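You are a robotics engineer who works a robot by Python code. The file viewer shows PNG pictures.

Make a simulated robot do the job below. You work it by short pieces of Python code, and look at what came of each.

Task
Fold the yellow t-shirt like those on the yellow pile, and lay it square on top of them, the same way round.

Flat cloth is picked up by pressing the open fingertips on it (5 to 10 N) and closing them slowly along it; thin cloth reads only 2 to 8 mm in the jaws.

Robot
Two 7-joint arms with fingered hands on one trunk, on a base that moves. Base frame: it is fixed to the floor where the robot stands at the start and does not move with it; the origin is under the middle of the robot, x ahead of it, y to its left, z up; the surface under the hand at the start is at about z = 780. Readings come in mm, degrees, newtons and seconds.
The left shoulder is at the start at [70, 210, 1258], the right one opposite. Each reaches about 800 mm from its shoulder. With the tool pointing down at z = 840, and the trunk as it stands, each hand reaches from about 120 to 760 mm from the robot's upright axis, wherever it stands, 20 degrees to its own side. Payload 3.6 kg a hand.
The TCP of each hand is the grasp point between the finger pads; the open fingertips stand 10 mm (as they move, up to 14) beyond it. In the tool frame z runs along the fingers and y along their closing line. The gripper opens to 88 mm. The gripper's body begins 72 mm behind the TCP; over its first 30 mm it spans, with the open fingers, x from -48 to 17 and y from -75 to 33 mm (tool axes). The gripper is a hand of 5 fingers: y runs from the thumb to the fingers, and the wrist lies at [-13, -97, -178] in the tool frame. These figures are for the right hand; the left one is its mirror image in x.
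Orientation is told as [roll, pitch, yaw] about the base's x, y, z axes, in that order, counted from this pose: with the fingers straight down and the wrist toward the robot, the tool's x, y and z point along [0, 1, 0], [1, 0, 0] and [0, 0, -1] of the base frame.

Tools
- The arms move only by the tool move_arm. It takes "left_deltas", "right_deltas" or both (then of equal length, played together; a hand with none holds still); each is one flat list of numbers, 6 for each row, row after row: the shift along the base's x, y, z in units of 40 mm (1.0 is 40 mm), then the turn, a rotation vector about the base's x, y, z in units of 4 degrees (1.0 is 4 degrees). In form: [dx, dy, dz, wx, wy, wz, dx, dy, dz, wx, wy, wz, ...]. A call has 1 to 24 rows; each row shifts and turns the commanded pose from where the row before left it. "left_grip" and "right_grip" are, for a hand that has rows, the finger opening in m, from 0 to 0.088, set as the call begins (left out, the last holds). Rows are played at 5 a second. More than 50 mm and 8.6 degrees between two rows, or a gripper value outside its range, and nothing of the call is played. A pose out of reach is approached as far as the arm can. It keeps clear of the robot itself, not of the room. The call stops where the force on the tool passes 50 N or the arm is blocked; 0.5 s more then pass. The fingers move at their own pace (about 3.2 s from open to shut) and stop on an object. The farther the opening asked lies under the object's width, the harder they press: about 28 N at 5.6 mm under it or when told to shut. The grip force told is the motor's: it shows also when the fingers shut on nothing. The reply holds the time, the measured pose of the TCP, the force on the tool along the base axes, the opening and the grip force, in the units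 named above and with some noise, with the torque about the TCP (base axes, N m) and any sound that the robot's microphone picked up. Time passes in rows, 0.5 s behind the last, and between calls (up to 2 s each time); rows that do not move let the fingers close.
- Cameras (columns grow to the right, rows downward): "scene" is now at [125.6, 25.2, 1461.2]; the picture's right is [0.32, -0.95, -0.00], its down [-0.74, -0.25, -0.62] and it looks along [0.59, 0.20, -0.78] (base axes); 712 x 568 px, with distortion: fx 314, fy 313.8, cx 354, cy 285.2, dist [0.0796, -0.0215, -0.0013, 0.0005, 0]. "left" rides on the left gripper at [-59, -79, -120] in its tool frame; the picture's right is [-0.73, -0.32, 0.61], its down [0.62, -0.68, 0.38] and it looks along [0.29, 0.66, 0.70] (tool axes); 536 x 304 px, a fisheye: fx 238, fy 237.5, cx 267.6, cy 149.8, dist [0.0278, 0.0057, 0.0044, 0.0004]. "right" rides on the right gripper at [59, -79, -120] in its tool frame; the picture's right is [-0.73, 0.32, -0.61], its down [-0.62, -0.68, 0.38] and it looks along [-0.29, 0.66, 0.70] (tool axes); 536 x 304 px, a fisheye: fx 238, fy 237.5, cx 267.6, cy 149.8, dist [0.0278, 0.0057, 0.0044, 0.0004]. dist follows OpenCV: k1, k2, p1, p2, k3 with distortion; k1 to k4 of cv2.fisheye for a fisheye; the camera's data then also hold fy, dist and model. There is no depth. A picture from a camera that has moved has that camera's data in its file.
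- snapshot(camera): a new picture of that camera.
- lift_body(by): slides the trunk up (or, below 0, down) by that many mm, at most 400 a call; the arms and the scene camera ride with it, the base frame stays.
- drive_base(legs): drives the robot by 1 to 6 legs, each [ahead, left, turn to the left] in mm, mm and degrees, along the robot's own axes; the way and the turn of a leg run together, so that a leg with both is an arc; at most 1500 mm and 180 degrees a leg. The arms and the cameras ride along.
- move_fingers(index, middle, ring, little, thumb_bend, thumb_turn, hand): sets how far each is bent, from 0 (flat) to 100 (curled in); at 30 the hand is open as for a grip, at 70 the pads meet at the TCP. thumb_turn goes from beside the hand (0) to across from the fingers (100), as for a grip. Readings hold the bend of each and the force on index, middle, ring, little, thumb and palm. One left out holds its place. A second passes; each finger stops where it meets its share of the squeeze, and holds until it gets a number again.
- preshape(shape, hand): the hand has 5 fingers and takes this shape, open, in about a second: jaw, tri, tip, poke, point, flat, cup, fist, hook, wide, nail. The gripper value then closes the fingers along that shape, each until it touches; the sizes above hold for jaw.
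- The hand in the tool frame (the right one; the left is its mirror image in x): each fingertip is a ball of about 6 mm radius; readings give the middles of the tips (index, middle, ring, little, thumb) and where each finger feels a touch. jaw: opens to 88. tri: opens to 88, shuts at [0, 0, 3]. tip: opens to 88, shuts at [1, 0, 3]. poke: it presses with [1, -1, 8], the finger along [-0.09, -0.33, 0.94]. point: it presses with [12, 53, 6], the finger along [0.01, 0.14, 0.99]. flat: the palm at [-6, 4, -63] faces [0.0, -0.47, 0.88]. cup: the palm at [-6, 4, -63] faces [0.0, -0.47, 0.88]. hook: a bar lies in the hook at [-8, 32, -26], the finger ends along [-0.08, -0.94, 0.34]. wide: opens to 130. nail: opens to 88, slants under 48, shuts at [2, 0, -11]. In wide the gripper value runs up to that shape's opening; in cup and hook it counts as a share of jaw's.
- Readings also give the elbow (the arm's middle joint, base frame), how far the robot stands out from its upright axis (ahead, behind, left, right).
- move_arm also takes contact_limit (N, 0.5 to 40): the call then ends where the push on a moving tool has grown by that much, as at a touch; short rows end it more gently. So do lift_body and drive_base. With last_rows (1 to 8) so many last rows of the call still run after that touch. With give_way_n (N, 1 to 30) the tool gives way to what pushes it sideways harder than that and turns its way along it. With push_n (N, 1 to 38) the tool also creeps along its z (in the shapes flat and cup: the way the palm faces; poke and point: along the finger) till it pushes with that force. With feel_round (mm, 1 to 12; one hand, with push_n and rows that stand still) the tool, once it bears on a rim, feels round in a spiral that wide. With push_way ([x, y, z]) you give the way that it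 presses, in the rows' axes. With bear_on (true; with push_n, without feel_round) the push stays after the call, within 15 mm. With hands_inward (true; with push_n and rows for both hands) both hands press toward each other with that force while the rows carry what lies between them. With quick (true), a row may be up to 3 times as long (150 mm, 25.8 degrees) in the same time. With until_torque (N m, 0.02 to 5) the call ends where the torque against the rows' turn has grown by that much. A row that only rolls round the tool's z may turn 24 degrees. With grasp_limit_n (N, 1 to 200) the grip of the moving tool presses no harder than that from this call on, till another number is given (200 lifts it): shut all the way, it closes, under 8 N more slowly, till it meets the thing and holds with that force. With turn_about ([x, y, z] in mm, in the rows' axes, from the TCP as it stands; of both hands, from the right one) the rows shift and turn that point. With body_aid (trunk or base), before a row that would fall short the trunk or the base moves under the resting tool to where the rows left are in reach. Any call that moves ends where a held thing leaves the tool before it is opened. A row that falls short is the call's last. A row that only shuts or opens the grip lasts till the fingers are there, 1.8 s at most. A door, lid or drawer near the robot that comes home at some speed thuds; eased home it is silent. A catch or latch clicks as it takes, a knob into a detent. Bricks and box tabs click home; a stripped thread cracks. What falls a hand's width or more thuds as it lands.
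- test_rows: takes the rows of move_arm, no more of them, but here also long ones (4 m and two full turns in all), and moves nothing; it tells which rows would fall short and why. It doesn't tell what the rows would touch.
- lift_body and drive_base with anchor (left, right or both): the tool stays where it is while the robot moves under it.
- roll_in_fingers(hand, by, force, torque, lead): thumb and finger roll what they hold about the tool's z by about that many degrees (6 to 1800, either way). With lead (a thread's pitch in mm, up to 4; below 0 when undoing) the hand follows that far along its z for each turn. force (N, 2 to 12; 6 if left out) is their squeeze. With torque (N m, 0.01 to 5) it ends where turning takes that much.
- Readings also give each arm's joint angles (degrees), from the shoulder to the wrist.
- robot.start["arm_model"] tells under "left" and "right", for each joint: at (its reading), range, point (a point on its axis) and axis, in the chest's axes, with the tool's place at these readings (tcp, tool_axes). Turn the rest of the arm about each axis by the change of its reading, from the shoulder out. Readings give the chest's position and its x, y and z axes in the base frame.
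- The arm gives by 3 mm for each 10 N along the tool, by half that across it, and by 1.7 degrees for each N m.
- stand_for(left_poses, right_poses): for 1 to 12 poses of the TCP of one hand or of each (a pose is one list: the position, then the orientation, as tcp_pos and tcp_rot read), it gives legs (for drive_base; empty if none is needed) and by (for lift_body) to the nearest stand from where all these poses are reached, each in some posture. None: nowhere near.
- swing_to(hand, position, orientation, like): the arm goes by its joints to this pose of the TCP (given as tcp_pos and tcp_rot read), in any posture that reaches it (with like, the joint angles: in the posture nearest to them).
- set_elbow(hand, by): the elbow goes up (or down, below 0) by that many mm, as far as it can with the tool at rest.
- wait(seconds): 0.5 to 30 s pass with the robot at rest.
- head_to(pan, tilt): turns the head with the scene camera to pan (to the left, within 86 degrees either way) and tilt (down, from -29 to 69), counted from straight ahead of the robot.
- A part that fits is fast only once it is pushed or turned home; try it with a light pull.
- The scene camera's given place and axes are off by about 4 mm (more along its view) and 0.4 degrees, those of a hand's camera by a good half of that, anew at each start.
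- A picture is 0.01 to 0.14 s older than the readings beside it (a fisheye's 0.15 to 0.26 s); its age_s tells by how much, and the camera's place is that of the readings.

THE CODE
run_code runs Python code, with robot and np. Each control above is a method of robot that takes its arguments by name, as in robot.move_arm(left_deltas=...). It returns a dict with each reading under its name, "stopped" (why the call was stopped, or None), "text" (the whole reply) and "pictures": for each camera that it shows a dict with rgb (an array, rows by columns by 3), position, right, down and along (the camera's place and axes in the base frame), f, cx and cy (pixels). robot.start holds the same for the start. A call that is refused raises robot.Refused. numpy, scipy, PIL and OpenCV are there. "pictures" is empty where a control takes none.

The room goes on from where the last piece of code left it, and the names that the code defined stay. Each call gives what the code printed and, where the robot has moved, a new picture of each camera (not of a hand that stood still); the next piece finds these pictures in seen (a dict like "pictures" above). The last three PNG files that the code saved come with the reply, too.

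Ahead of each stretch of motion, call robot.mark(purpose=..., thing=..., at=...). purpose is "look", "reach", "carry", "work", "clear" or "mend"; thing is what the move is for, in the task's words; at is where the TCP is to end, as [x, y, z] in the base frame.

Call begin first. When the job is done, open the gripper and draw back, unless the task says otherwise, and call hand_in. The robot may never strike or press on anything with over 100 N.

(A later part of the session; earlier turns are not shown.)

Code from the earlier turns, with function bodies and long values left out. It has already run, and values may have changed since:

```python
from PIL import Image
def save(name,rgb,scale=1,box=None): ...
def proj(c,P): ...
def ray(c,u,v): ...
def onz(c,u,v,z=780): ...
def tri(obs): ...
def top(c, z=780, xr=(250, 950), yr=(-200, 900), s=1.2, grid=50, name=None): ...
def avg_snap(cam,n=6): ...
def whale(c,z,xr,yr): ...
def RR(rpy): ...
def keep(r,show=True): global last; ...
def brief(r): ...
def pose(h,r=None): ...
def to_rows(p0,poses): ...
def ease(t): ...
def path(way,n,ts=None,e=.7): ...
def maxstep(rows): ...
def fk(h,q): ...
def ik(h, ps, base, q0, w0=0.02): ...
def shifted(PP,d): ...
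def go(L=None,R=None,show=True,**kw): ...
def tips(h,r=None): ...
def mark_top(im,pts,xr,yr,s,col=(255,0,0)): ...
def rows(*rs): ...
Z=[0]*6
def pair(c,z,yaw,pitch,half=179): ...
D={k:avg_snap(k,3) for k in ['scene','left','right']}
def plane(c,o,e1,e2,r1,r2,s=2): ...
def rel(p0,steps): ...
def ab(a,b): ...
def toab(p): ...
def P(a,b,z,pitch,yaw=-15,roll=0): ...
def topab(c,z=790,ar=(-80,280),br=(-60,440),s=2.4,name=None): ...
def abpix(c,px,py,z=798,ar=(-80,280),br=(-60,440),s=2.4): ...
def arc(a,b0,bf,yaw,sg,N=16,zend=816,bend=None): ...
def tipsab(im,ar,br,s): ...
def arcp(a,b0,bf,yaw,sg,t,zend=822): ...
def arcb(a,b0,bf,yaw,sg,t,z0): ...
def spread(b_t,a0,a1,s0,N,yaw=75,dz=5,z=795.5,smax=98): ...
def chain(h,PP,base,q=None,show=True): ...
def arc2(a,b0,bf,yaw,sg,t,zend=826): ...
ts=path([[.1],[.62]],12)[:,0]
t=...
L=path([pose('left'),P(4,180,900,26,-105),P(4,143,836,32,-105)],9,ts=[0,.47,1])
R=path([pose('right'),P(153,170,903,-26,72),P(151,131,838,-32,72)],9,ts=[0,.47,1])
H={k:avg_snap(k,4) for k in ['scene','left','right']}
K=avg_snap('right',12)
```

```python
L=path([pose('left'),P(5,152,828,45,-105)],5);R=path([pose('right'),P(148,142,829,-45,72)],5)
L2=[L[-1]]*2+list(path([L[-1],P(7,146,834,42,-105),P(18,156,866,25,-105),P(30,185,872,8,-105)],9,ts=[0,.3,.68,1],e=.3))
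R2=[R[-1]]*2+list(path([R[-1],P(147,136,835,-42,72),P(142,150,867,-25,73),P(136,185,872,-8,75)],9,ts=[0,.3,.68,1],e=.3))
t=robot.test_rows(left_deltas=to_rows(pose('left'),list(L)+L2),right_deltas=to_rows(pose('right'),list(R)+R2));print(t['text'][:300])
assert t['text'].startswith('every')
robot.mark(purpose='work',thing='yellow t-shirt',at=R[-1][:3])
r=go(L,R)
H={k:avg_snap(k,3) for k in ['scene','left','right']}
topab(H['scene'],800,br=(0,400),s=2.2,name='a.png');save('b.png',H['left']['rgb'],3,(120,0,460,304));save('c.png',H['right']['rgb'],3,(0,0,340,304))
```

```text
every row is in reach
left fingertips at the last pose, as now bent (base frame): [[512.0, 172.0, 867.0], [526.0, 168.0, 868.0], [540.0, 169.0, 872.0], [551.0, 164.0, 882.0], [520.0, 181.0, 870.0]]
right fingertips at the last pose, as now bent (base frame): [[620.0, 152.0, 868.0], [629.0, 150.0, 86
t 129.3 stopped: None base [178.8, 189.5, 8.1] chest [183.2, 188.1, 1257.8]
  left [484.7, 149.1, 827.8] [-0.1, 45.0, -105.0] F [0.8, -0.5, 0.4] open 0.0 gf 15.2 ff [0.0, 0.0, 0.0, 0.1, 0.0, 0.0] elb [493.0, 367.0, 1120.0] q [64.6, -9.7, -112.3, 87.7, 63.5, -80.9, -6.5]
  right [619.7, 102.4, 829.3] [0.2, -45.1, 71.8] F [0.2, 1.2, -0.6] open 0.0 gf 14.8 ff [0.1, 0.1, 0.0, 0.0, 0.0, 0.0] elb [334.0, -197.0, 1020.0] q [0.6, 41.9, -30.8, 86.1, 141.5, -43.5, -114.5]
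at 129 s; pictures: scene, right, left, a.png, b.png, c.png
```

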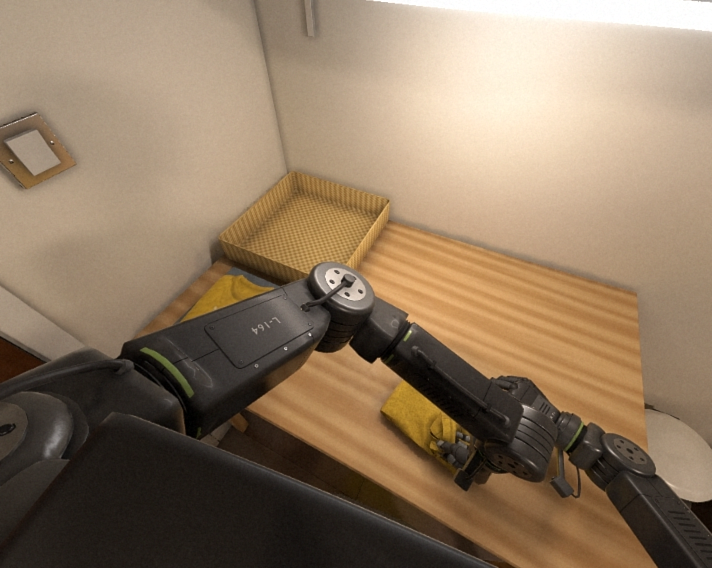

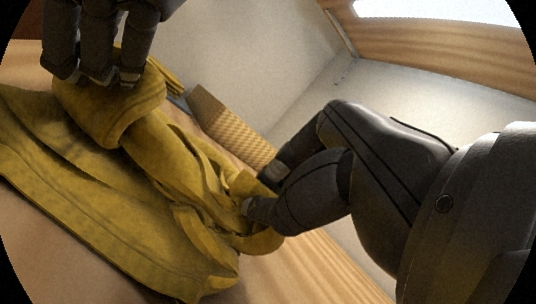

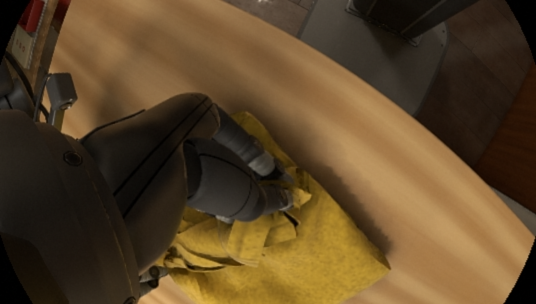

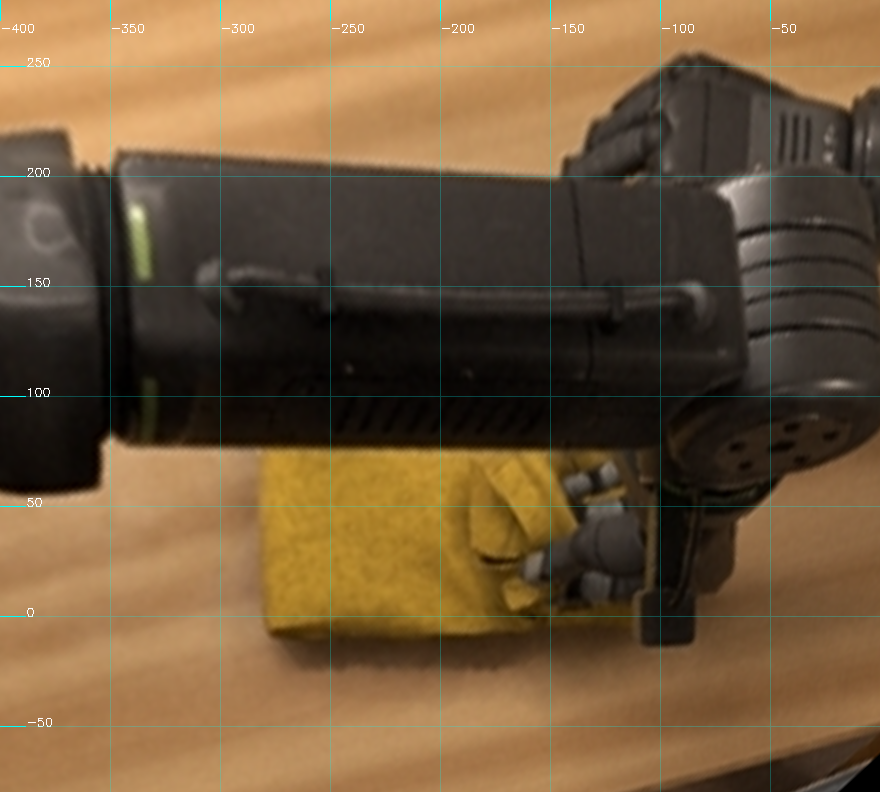

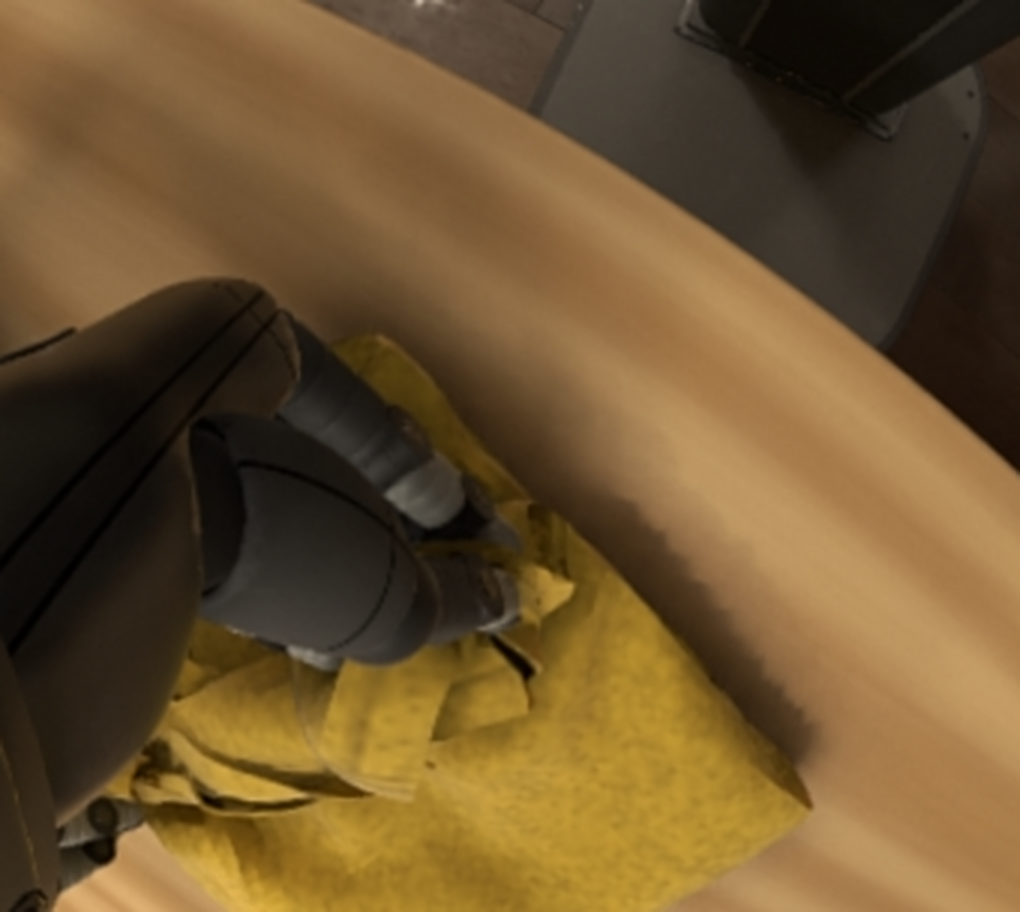

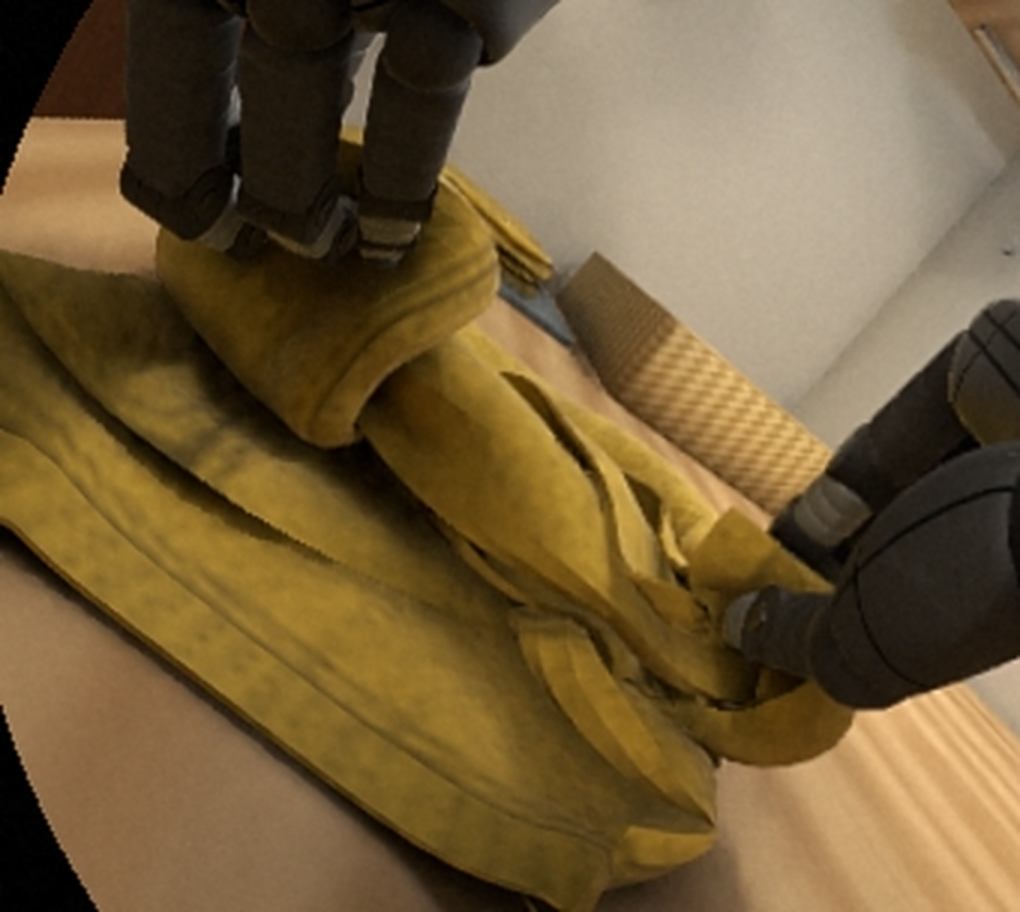

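```python
pL=P(5,152,828,45,-105);pR=P(148,142,829,-45,72)
L=list(path([pL,P(5,142,829,44,-105)],3,e=0))+list(path([P(5,142,829,44,-105),P(7,130,840,40,-105),P(18,150,872,22,-105),P(30,205,872,4,-105)],11,ts=[0,.25,.6,1],e=.3))
R=list(path([pR,P(147,132,830,-44,72)],3,e=0))+list(path([P(147,132,830,-44,72),P(145,121,841,-40,72),P(142,146,873,-22,73),P(138,205,872,-4,75)],11,ts=[0,.25,.6,1],e=.3))
t=robot.test_rows(left_deltas=to_rows(pose('left'),L),right_deltas=to_rows(pose('right'),R));print(t['text'][:100],maxstep(to_rows(pose('left'),L)))
assert t['text'].startswith('every')
robot.mark(purpose='clear',thing='yellow t-shirt',at=R[-1][:3])
r=go(L,R,left_grip=.024,right_grip=.024)
H={k:avg_snap(k,4) for k in ['scene','left','right']}
ar=(-40,210);br=(40,320)
Image.fromarray(np.hstack([topab(H[k],815,ar,br,2.0) for k in ['left','right','scene']])).save('a.png')
save('b.png',H['left']['rgb'],3,(120,0,460,304));save('c.png',H['right']['rgb'],3,(0,0,340,304))
```

```text
every row is in reach
left fingertips at the last pose, as now bent (base frame): [[517.0, 192.0, 86 (np.float64(14.6), np.float64(6.3))
t 132.7 stopped: None base [178.8, 189.5, 8.1] chest [183.8, 189.2, 1257.5]
  left [521.8, 194.0, 871.9] [0.0, 4.0, -104.9] F [0.2, 0.1, 0.0] open 25.2 gf 0.0 ff [0.0, 0.0, 0.0, 0.1, 0.1, 0.0] elb [456.0, 543.0, 1112.0] q [60.4, 24.5, -93.7, 104.8, 78.8, -54.1, -37.1]
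  right [626.7, 166.3, 871.9] [-0.1, -3.9, 75.0] F [-0.1, 0.3, -0.3] open 22.9 gf 0.1 ff [0.0, 0.0, 0.0, 0.0, 0.1, 0.1] elb [473.0, -194.0, 1106.0] q [45.6, 48.4, -75.0, 108.4, 64.7, -40.6, -12.4]
at 133 s; pictures: scene, right, left, a.png, b.png, c.png
```

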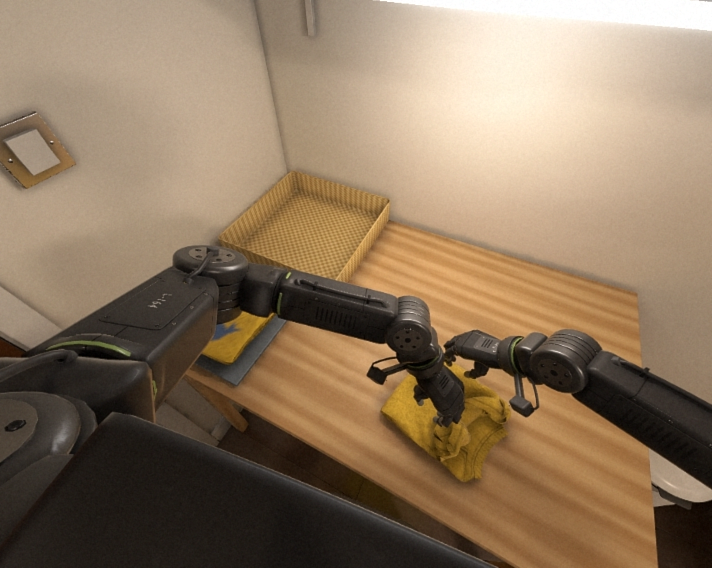

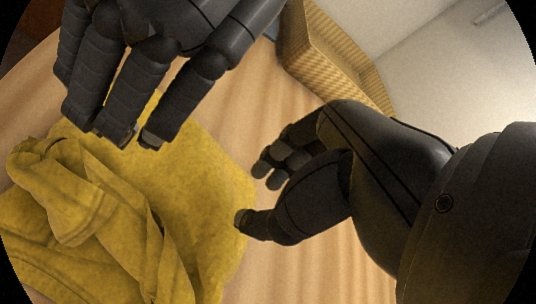

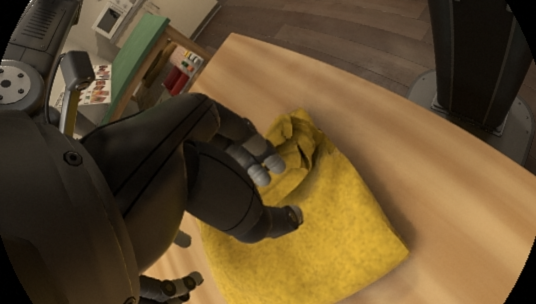

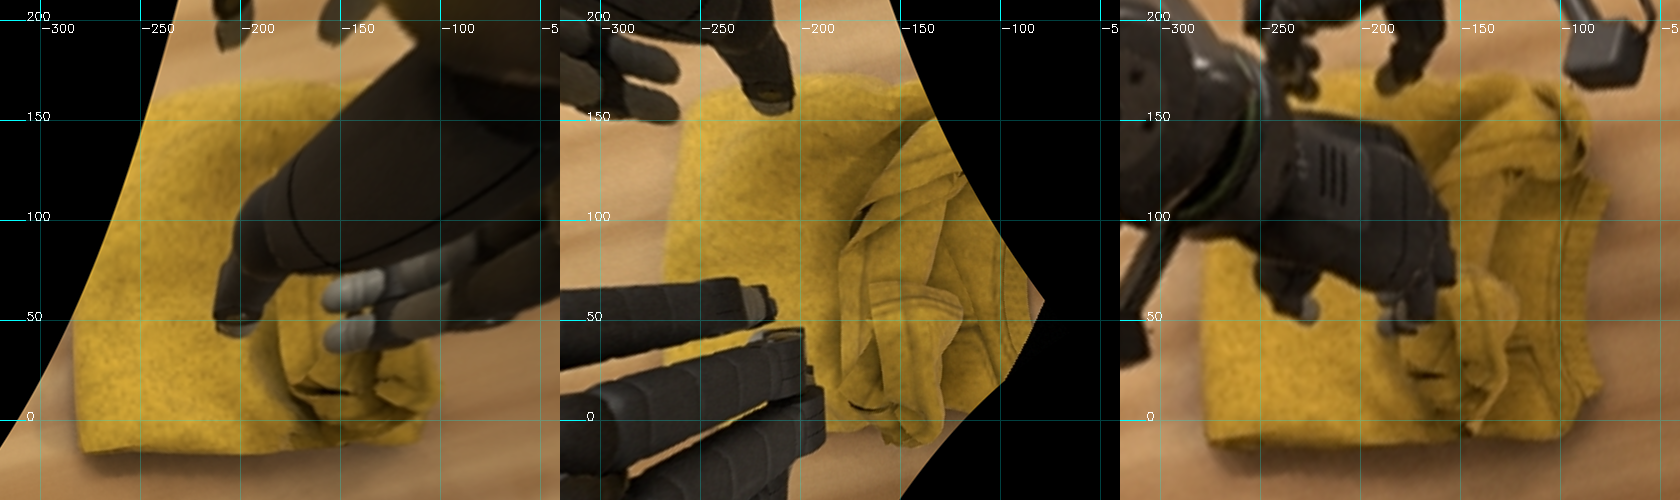

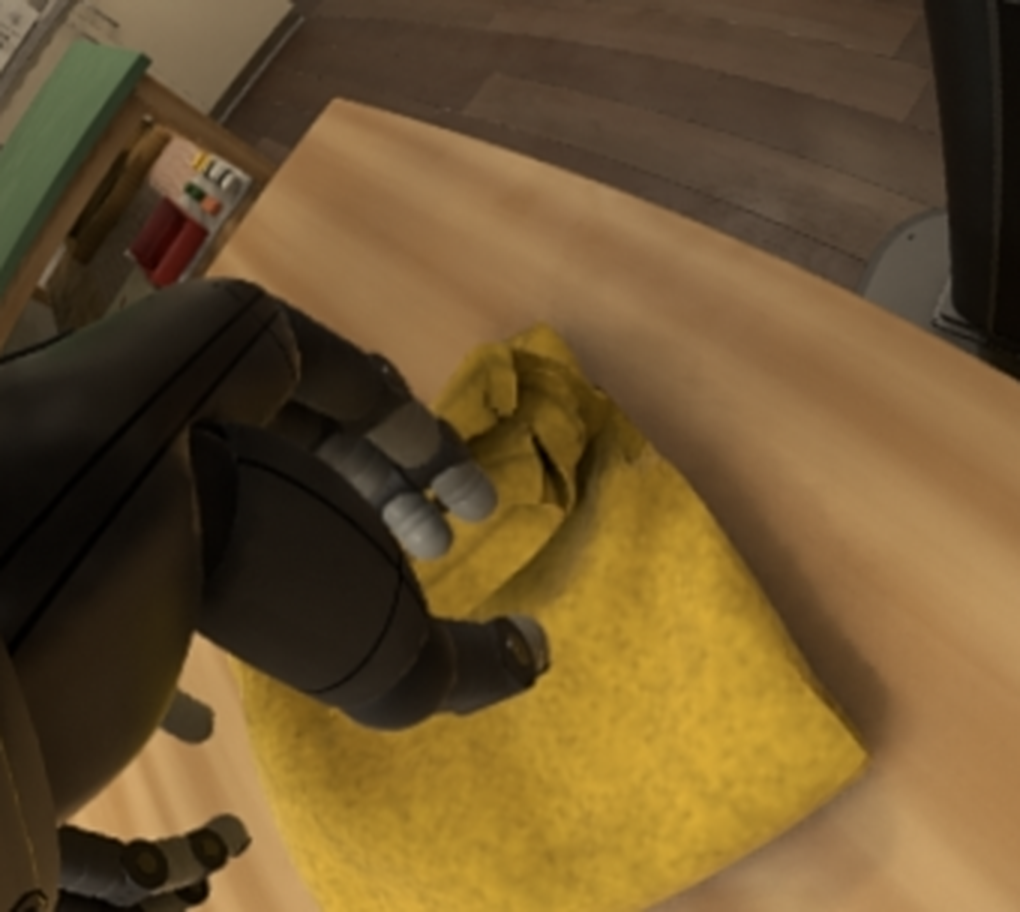

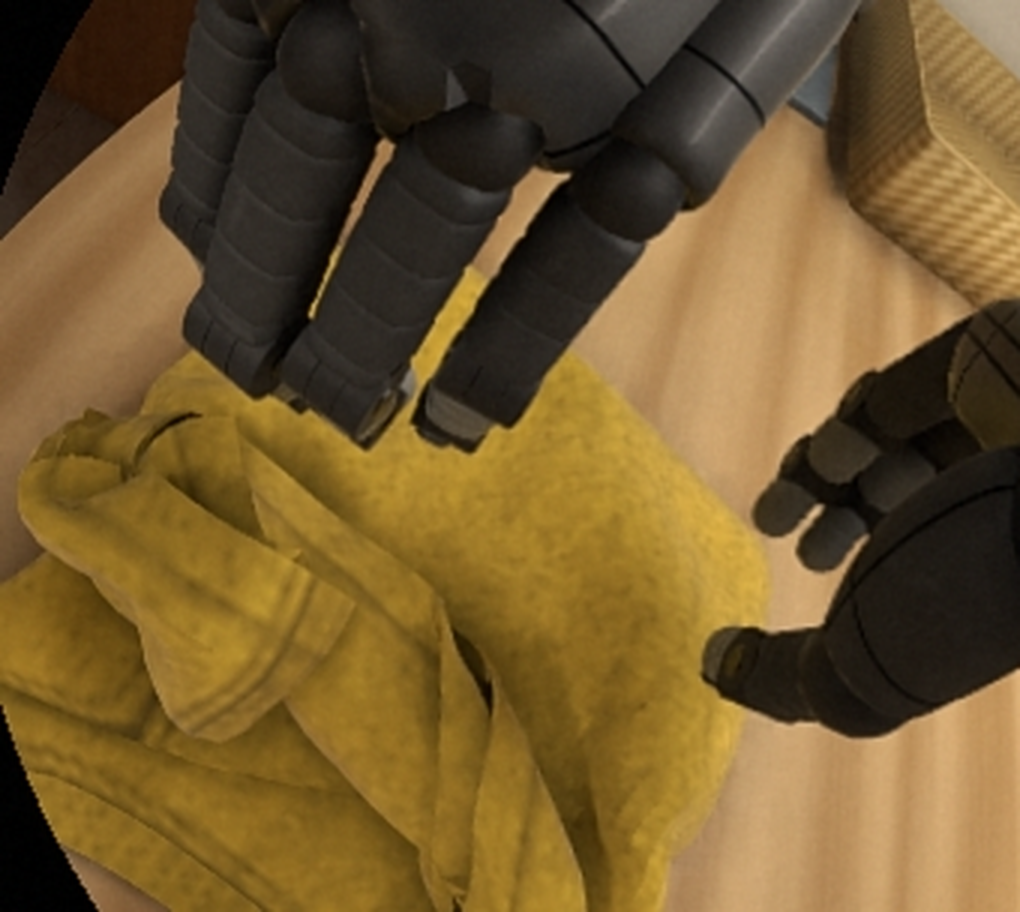

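```python
S={c:avg_snap(c,6) for c in ['scene','left','right']}
save('s.png',S['scene']['rgb'],1.6)
save('l.png',S['left']['rgb'],2)
save('r.png',S['right']['rgb'],2)
```

```text
at 133 s; pictures: s.png, l.png, r.png
```

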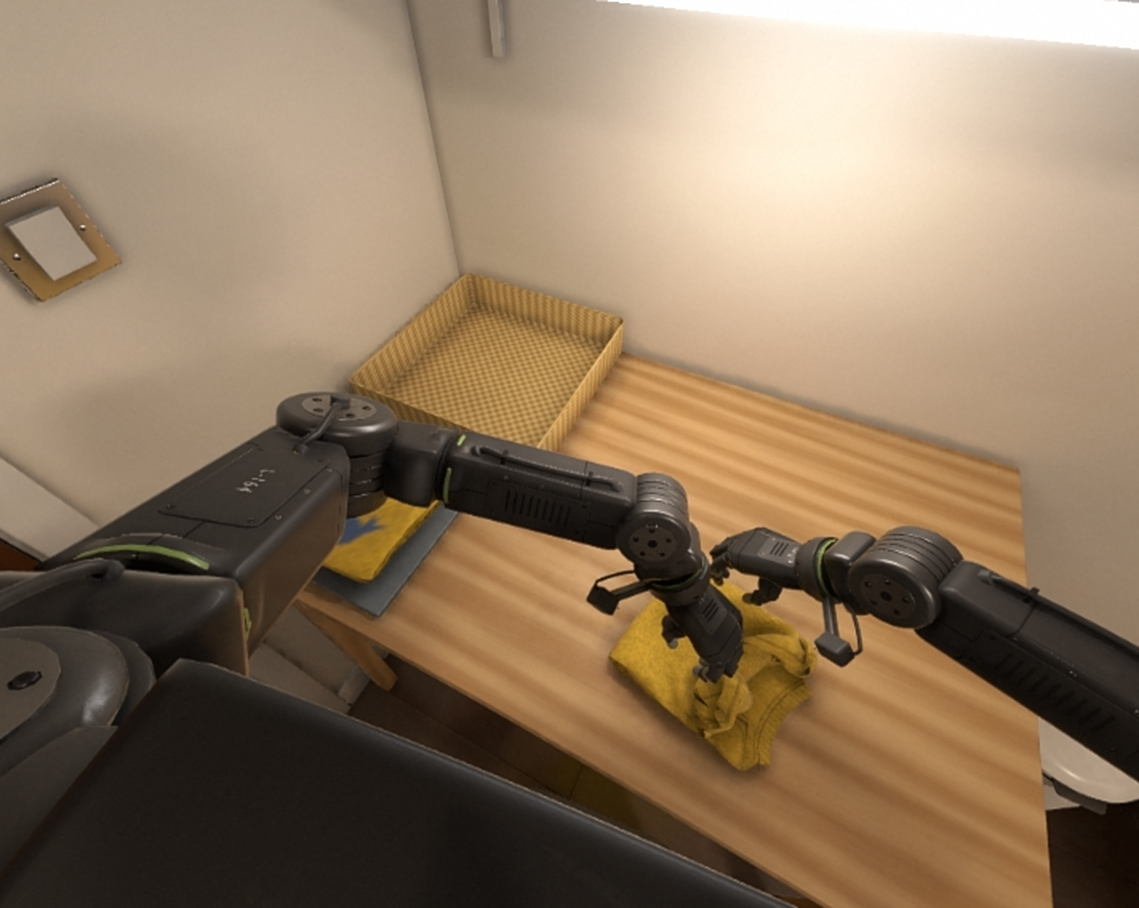

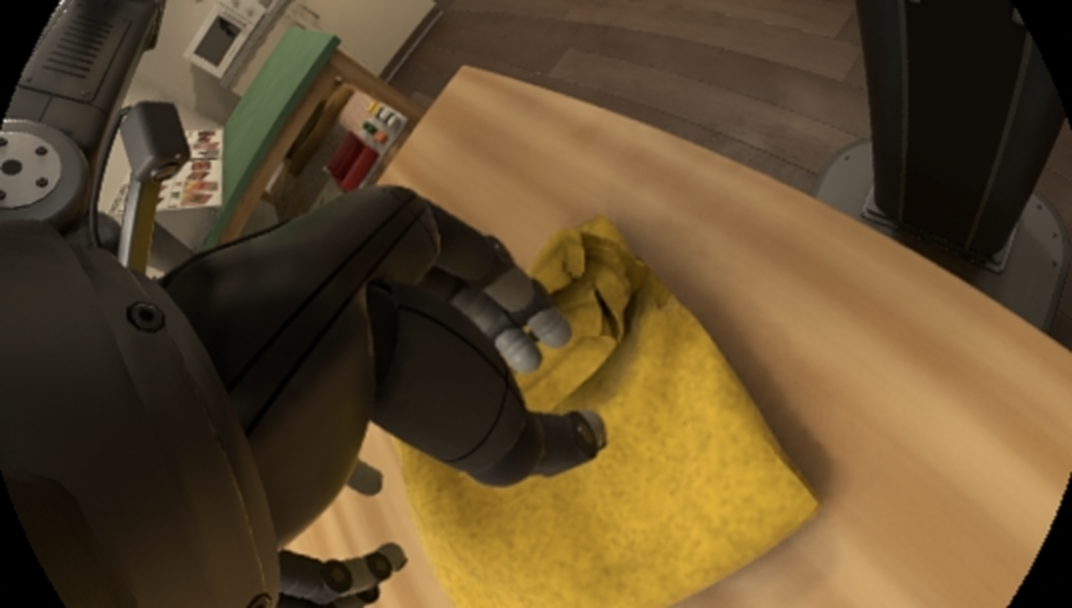

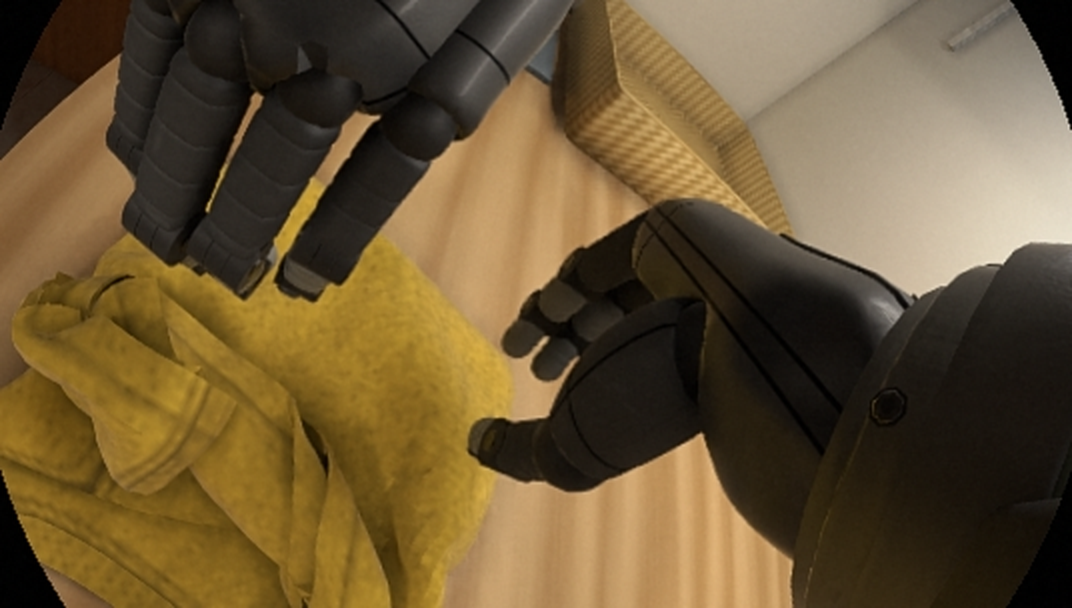

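```python
ar=(-40,220);br=(30,320)
ims=[]
for c in ['scene','left','right']:
    im=topab(S[c],812,ar,br,2.6)
    ims.append(im)
Image.fromarray(np.hstack([ims[0],ims[2]])).save('t.png')
Image.fromarray(ims[1]).save('t2.png')
save('s.png',S['scene']['rgb'],5,(370,340,530,500))
```

```text
at 133 s; pictures: t.png, t2.png, s.png
```

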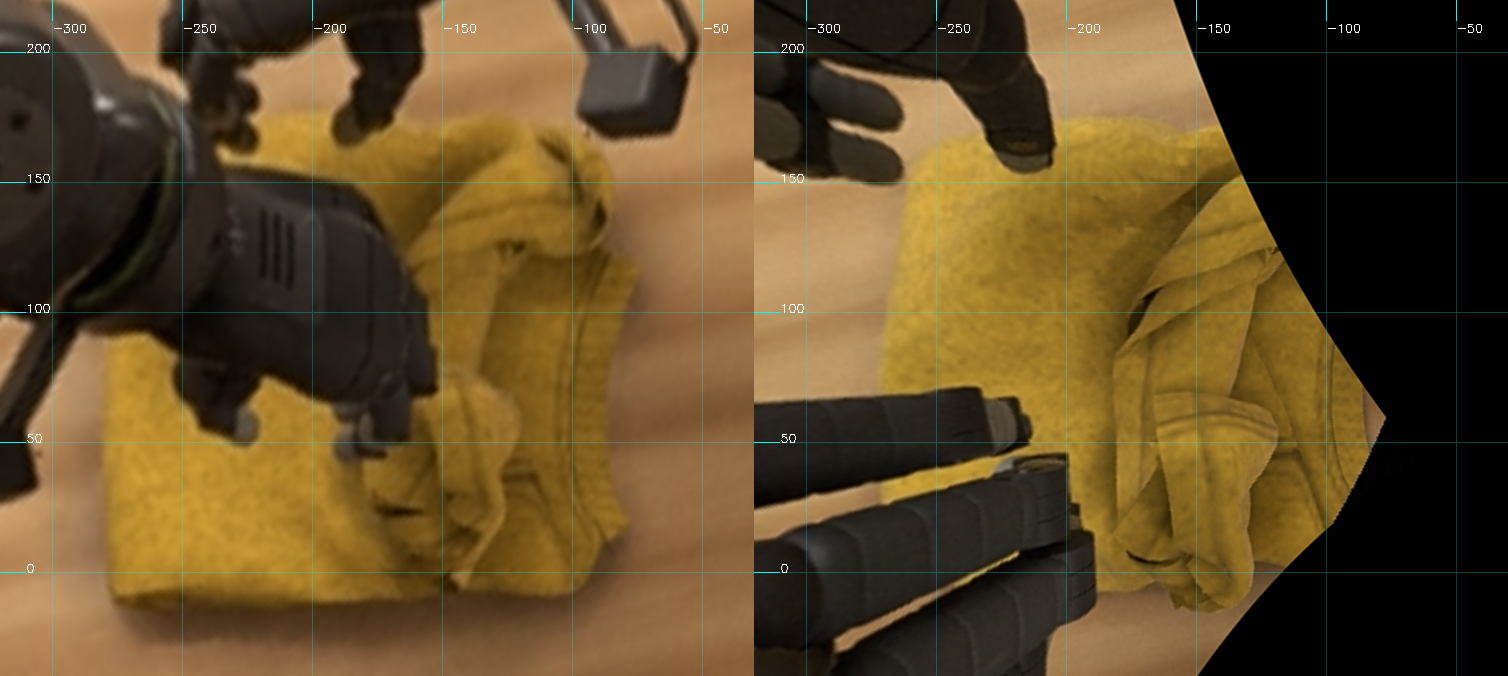

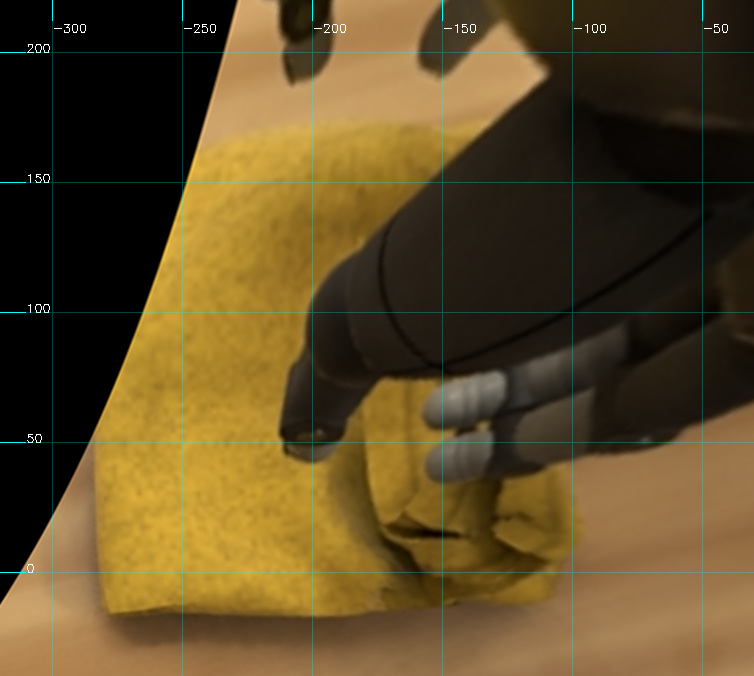

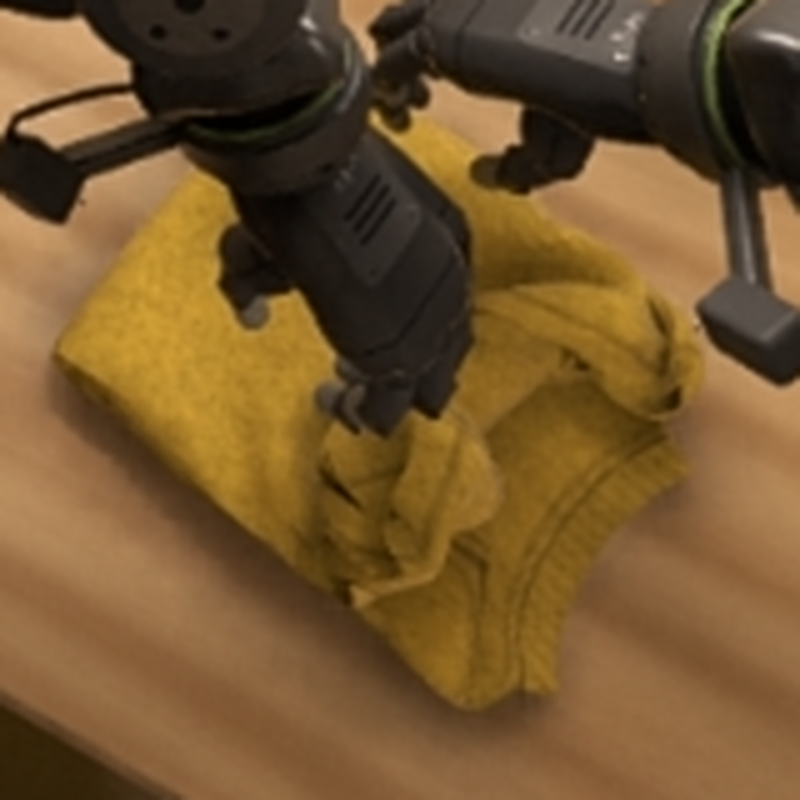

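```python
def enh(rgb,g=1.35):
    x=np.clip(rgb.astype(float)*g,0,255).astype(np.uint8);return x
save('r.png',enh(S['right']['rgb']),5,(0,110,240,304))
save('l.png',enh(S['left']['rgb'],1.1),7,(240,90,370,220))
for h in ['left','right']:
    print(h,[list(toab(p))+[round(p[2])] for p in tips(h)])
    print(toab(S[h]['position']),S[h]['position'][2])
```

```text
left [[np.float64(24.1), np.float64(187.2), 867], [np.float64(39.1), np.float64(187.1), 868], [np.float64(52.8), np.float64(186.5), 871], [np.float64(66.5), np.float64(184.5), 880], [np.float64(29.7), np.float64(223.8), 871]]
[-29.2 275.5] 997.7
right [[np.float64(133.5), np.float64(223.4), 870], [np.float64(147.4), np.float64(223.2), 870], [np.float64(160.9), np.float64(225.0), 872], [np.float64(175.1), np.float64(224.9), 884], [np.float64(138.3), np.float64(187.6), 867]]
[ 79.4 117.9] 986.2
at 133 s; pictures: r.png, l.png
```

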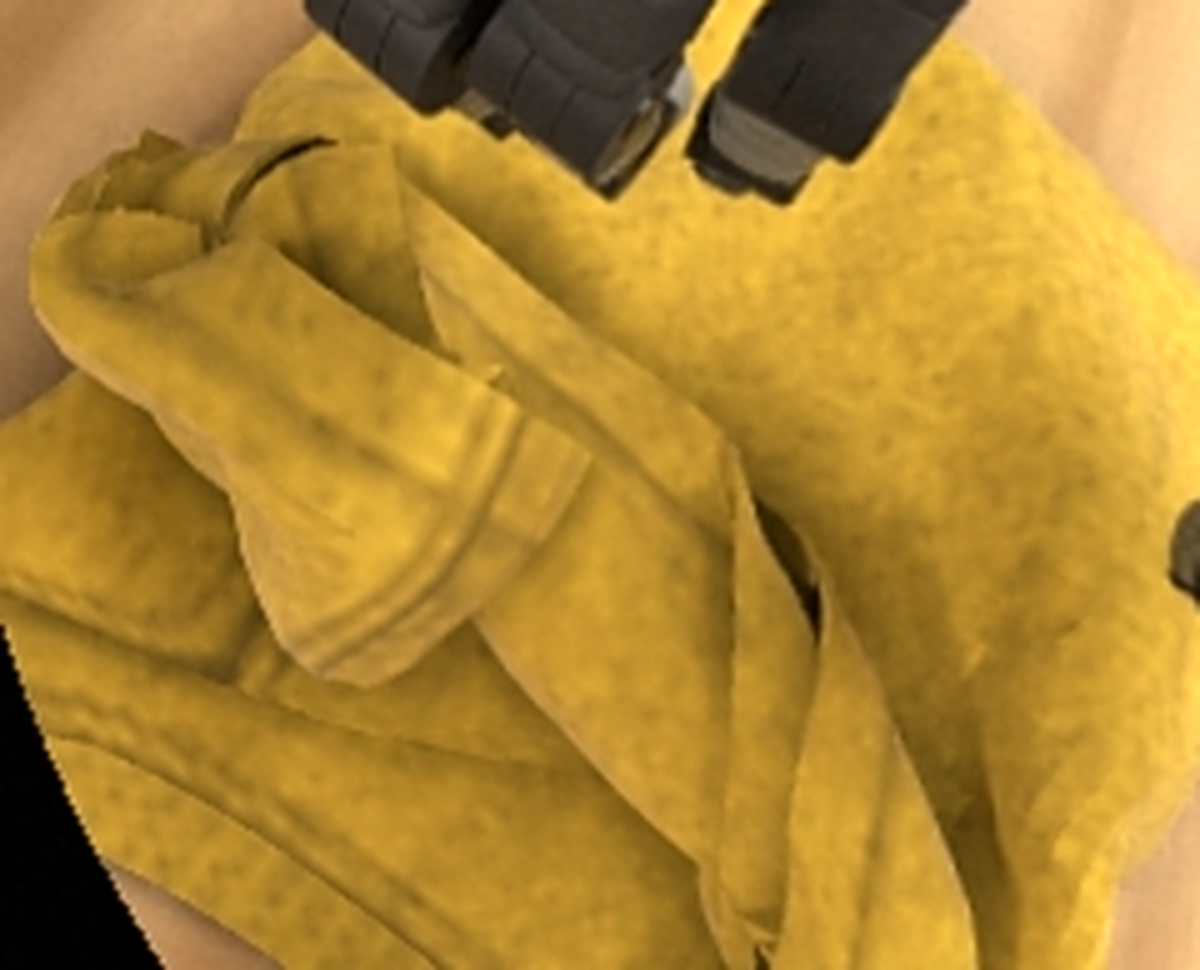

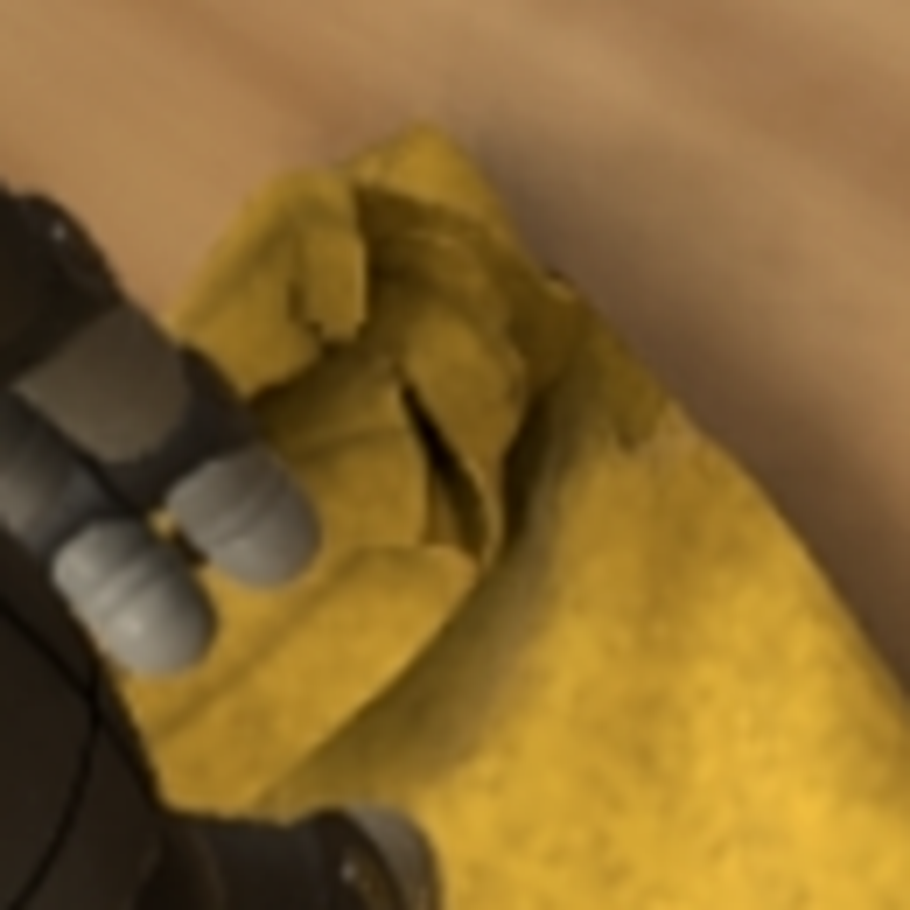

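```python
Lw=[pose('left'),P(28,204,835,-6,-105),P(28,201,811,-10,-105)]
Rw=[pose('right'),P(135,190,835,5,75),P(134,184,811,10,75)]
Lp=path(Lw,6);Rp=path(Rw,6)
print(maxstep(to_rows(pose('left'),Lp)),maxstep(to_rows(pose('right'),Rp)))
print(robot.test_rows(left_deltas=to_rows(pose('left'),list(Lp)+[P(28,162,805,-3,-105)]),right_deltas=to_rows(pose('right'),list(Rp)+[P(134,146,805,3,75)]))['text'])
```

```text
(np.float64(14.8), np.float64(4.0)) (np.float64(15.8), np.float64(3.4))
every row is in reach
left fingertips at the last pose, as now bent (base frame): [[499.0, 137.0, 803.0], [513.0, 133.0, 803.0], [526.0, 129.0, 806.0], [539.0, 125.0, 816.0], [514.0, 172.0, 802.0]]
right fingertips at the last pose, as now bent (base frame): [[607.0, 128.0, 799.0], [620.0, 125.0, 800.0], [634.0, 122.0, 802.0], [647.0, 121.0, 814.0], [602.0, 92.0, 802.0]]
at 133 s; pictures: scene
```

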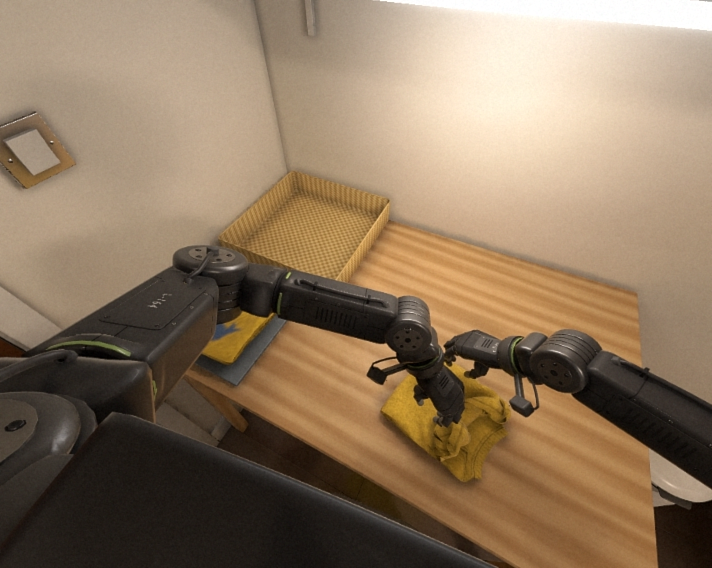

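```python
robot.mark(purpose='reach',thing='yellow t-shirt',at=[float(v) for v in P(28,201,805,0)[:3]])
r=go(Lp,Rp,left_grip=0.013,right_grip=0.013)
r=keep(robot.move_arm(left_deltas=Z*6 if isinstance(Z,list) else rows(*[Z]*6),right_deltas=Z*6 if isinstance(Z,list) else rows(*[Z]*6),push_n=3))
for h in ['left','right']:
    print(h,[[float(x) for x in toab(p)]+[round(p[2],1)] for p in tips(h)])
```

```text
t 134.4 stopped: None base [178.8, 189.5, 8.1] chest [183.7, 189.6, 1258.8]
  left [518.9, 191.4, 810.8] [0.2, -9.9, -105.2] F [0.3, -0.1, 0.1] open 13.3 gf 0.1 ff [0.1, 0.1, 0.0, 0.1, 0.0, 0.0] elb [416.0, 546.0, 1066.0] q [47.8, 26.2, -89.3, 92.1, 93.8, -45.0, -65.5]
  right [616.2, 147.4, 810.7] [0.2, 9.9, 75.1] F [0.2, 0.1, 0.9] open 14.8 gf 0.1 ff [0.1, 0.1, 0.0, 0.0, 0.1, 0.0] elb [484.0, -168.0, 1092.0] q [46.1, 42.5, -80.8, 100.6, 58.6, -48.8, -9.0]
t 135.9 stopped: None base [178.8, 189.5, 8.1] chest [183.7, 189.6, 1258.8]
  left [518.6, 190.7, 805.6] [0.3, -9.9, -105.1] F [0.3, -0.6, 0.7] open 13.3 gf 0.0 ff [0.0, 0.0, 0.0, 0.1, 0.0, 0.0] elb [415.0, 544.0, 1063.0] q [47.2, 25.8, -89.3, 91.2, 93.8, -44.7, -66.2]
  right [616.4, 146.6, 808.7] [0.1, 9.8, 75.1] F [0.8, 0.2, 0.9] open 14.8 gf 0.1 ff [0.0, 0.0, 0.0, 0.0, 0.0, 0.1] elb [483.0, -168.0, 1092.0] q [46.0, 42.5, -80.8, 100.3, 58.5, -48.5, -9.3]
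left [[22.3, 188.2, np.float64(804.3)], [36.0, 189.0, np.float64(804.7)], [50.4, 187.9, np.float64(808.0)], [63.2, 187.9, np.float64(818.9)], [27.9, 213.2, np.float64(801.3)]]
right [[128.8, 195.3, np.float64(804.2)], [142.6, 195.8, np.float64(804.3)], [156.2, 196.8, np.float64(805.8)], [169.5, 200.0, np.float64(817.0)], [134.2, 170.5, np.float64(808.7)]]
at 136 s; pictures: scene, right, left
```

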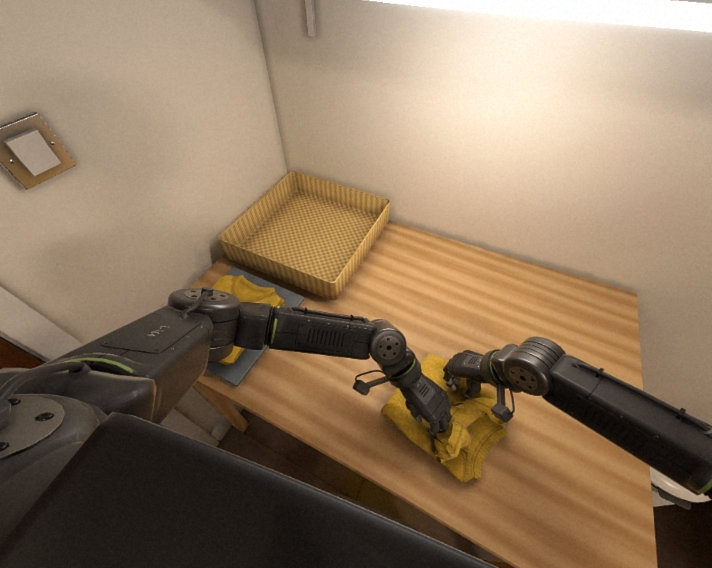

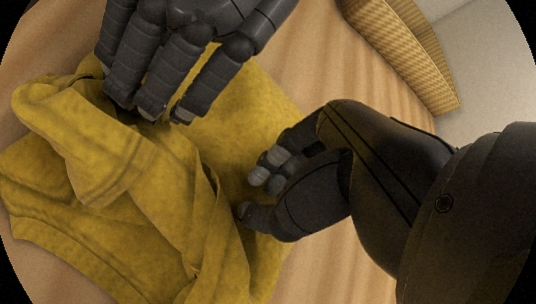

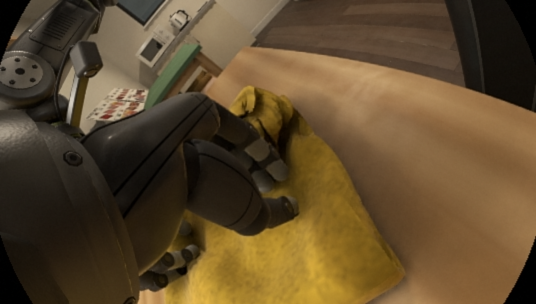

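```python
dl=rows([0,0,-.05,0,0,0],[0,0,-.05,0,0,0],*[[0]*6]*4)
dr=rows([0,0,-.09,0,0,0],[0,0,-.07,0,0,0],*[[0]*6]*4)
r=keep(robot.move_arm(left_deltas=dl,right_deltas=dr,push_n=4))
for h in ['left','right']:
    print(h,[[float(x) for x in toab(p)]+[float(round(p[2],1))] for p in tips(h)])
```

```text
t 137.5 stopped: None base [178.8, 189.5, 8.1] chest [183.3, 189.8, 1258.8]
  left [518.5, 190.4, 800.2] [0.3, -9.9, -105.1] F [0.5, 0.5, 4.5] open 11.8 gf 0.0 ff [0.0, 0.1, 0.0, 0.1, 0.1, 0.0] elb [414.0, 542.0, 1061.0] q [46.7, 25.4, -89.3, 90.1, 93.9, -44.6, -67.1]
  right [616.2, 147.1, 802.7] [0.1, 9.8, 75.1] F [1.1, 0.2, 2.5] open 14.1 gf 0.1 ff [0.0, 0.1, 0.0, 0.1, 0.0, 0.0] elb [483.0, -166.0, 1089.0] q [45.5, 42.0, -81.0, 99.2, 58.3, -47.8, -9.7]
left [[22.3, 187.8, 798.9], [36.0, 188.7, 799.3], [50.4, 187.6, 802.6], [63.2, 187.6, 813.5], [28.0, 212.7, 795.3]]
right [[128.5, 195.7, 798.2], [142.2, 194.9, 796.7], [156.5, 196.1, 800.8], [169.2, 200.4, 811.0], [133.9, 170.9, 802.7]]
at 137 s; pictures: scene, right, left
```

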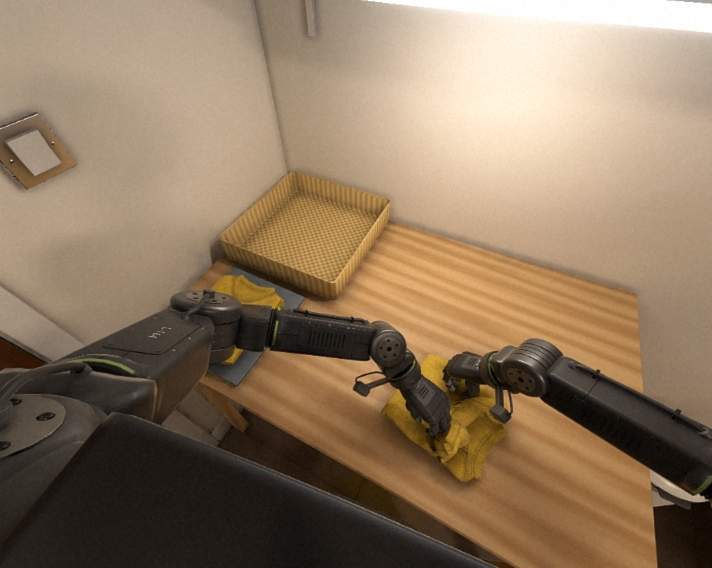

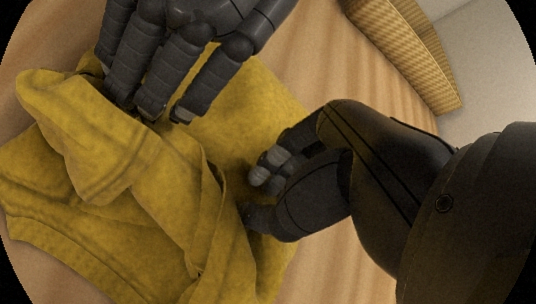

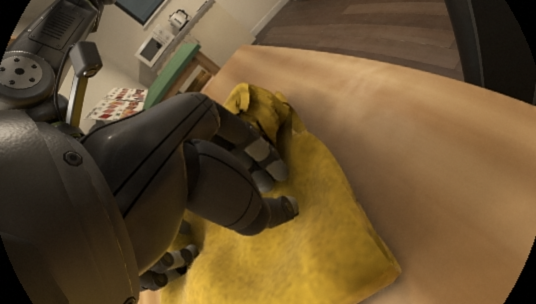

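```python
N=15
Lp=[];Rp=[]
for i in range(1,N+1):
    sp=min(25+27*.2*i,100)
    pl=-min(12,np.degrees(np.arcsin(8/sp)));pr=min(11,np.degrees(np.arcsin(6/sp)))
    Lp.append(P(28,212.7-sp/2,801,pl,-105))
    Rp.append(P(134,195.3-sp/2,802.5,pr,75))
robot.mark(purpose='work',thing='yellow t-shirt',at=[float(v) for v in Lp[-1][:3]])
r=go(Lp,Rp,left_grip=0.088,right_grip=0.088,push_n=4)
for h in ['left','right']:
    print(h,[[float(x) for x in toab(p)]+[float(round(p[2],1))] for p in tips(h)])
S={c:avg_snap(c,5) for c in ['scene','left','right']}
save('s.png',S['scene']['rgb'],5,(370,340,530,500))
save('r.png',enh(S['right']['rgb'],1.2),2);save('l.png',enh(S['left']['rgb'],1.2),2)
```

```text
t 141.1 stopped: None base [178.8, 189.5, 8.1] chest [183.1, 189.2, 1258.8]
  left [508.6, 153.3, 800.0] [-0.3, -4.6, -105.1] F [0.8, 0.1, 1.9] open 80.3 gf 0.2 ff [0.0, 0.0, 0.0, 0.0, 0.1, 0.0] elb [433.0, 510.0, 1061.0] q [49.0, 18.9, -93.4, 90.5, 83.1, -44.6, -52.4]
  right [607.4, 109.1, 801.8] [-0.2, 3.5, 74.9] F [-0.6, 1.2, 2.6] open 82.9 gf 0.1 ff [0.0, 0.1, 0.1, 0.1, 0.0, 0.1] elb [455.0, -207.0, 1101.0] q [41.5, 51.1, -79.8, 103.0, 63.1, -37.5, -17.2]
left [[23.0, 114.2, 801.9], [35.9, 112.4, 800.3], [50.3, 111.6, 803.5], [63.5, 115.0, 819.3], [28.7, 214.0, 795.2]]
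right [[129.5, 195.5, 796.8], [144.6, 194.5, 795.3], [157.6, 196.2, 798.9], [169.7, 194.4, 814.8], [133.8, 95.1, 804.1]]
at 141 s; pictures: scene, right, left, s.png, r.png, l.png
```

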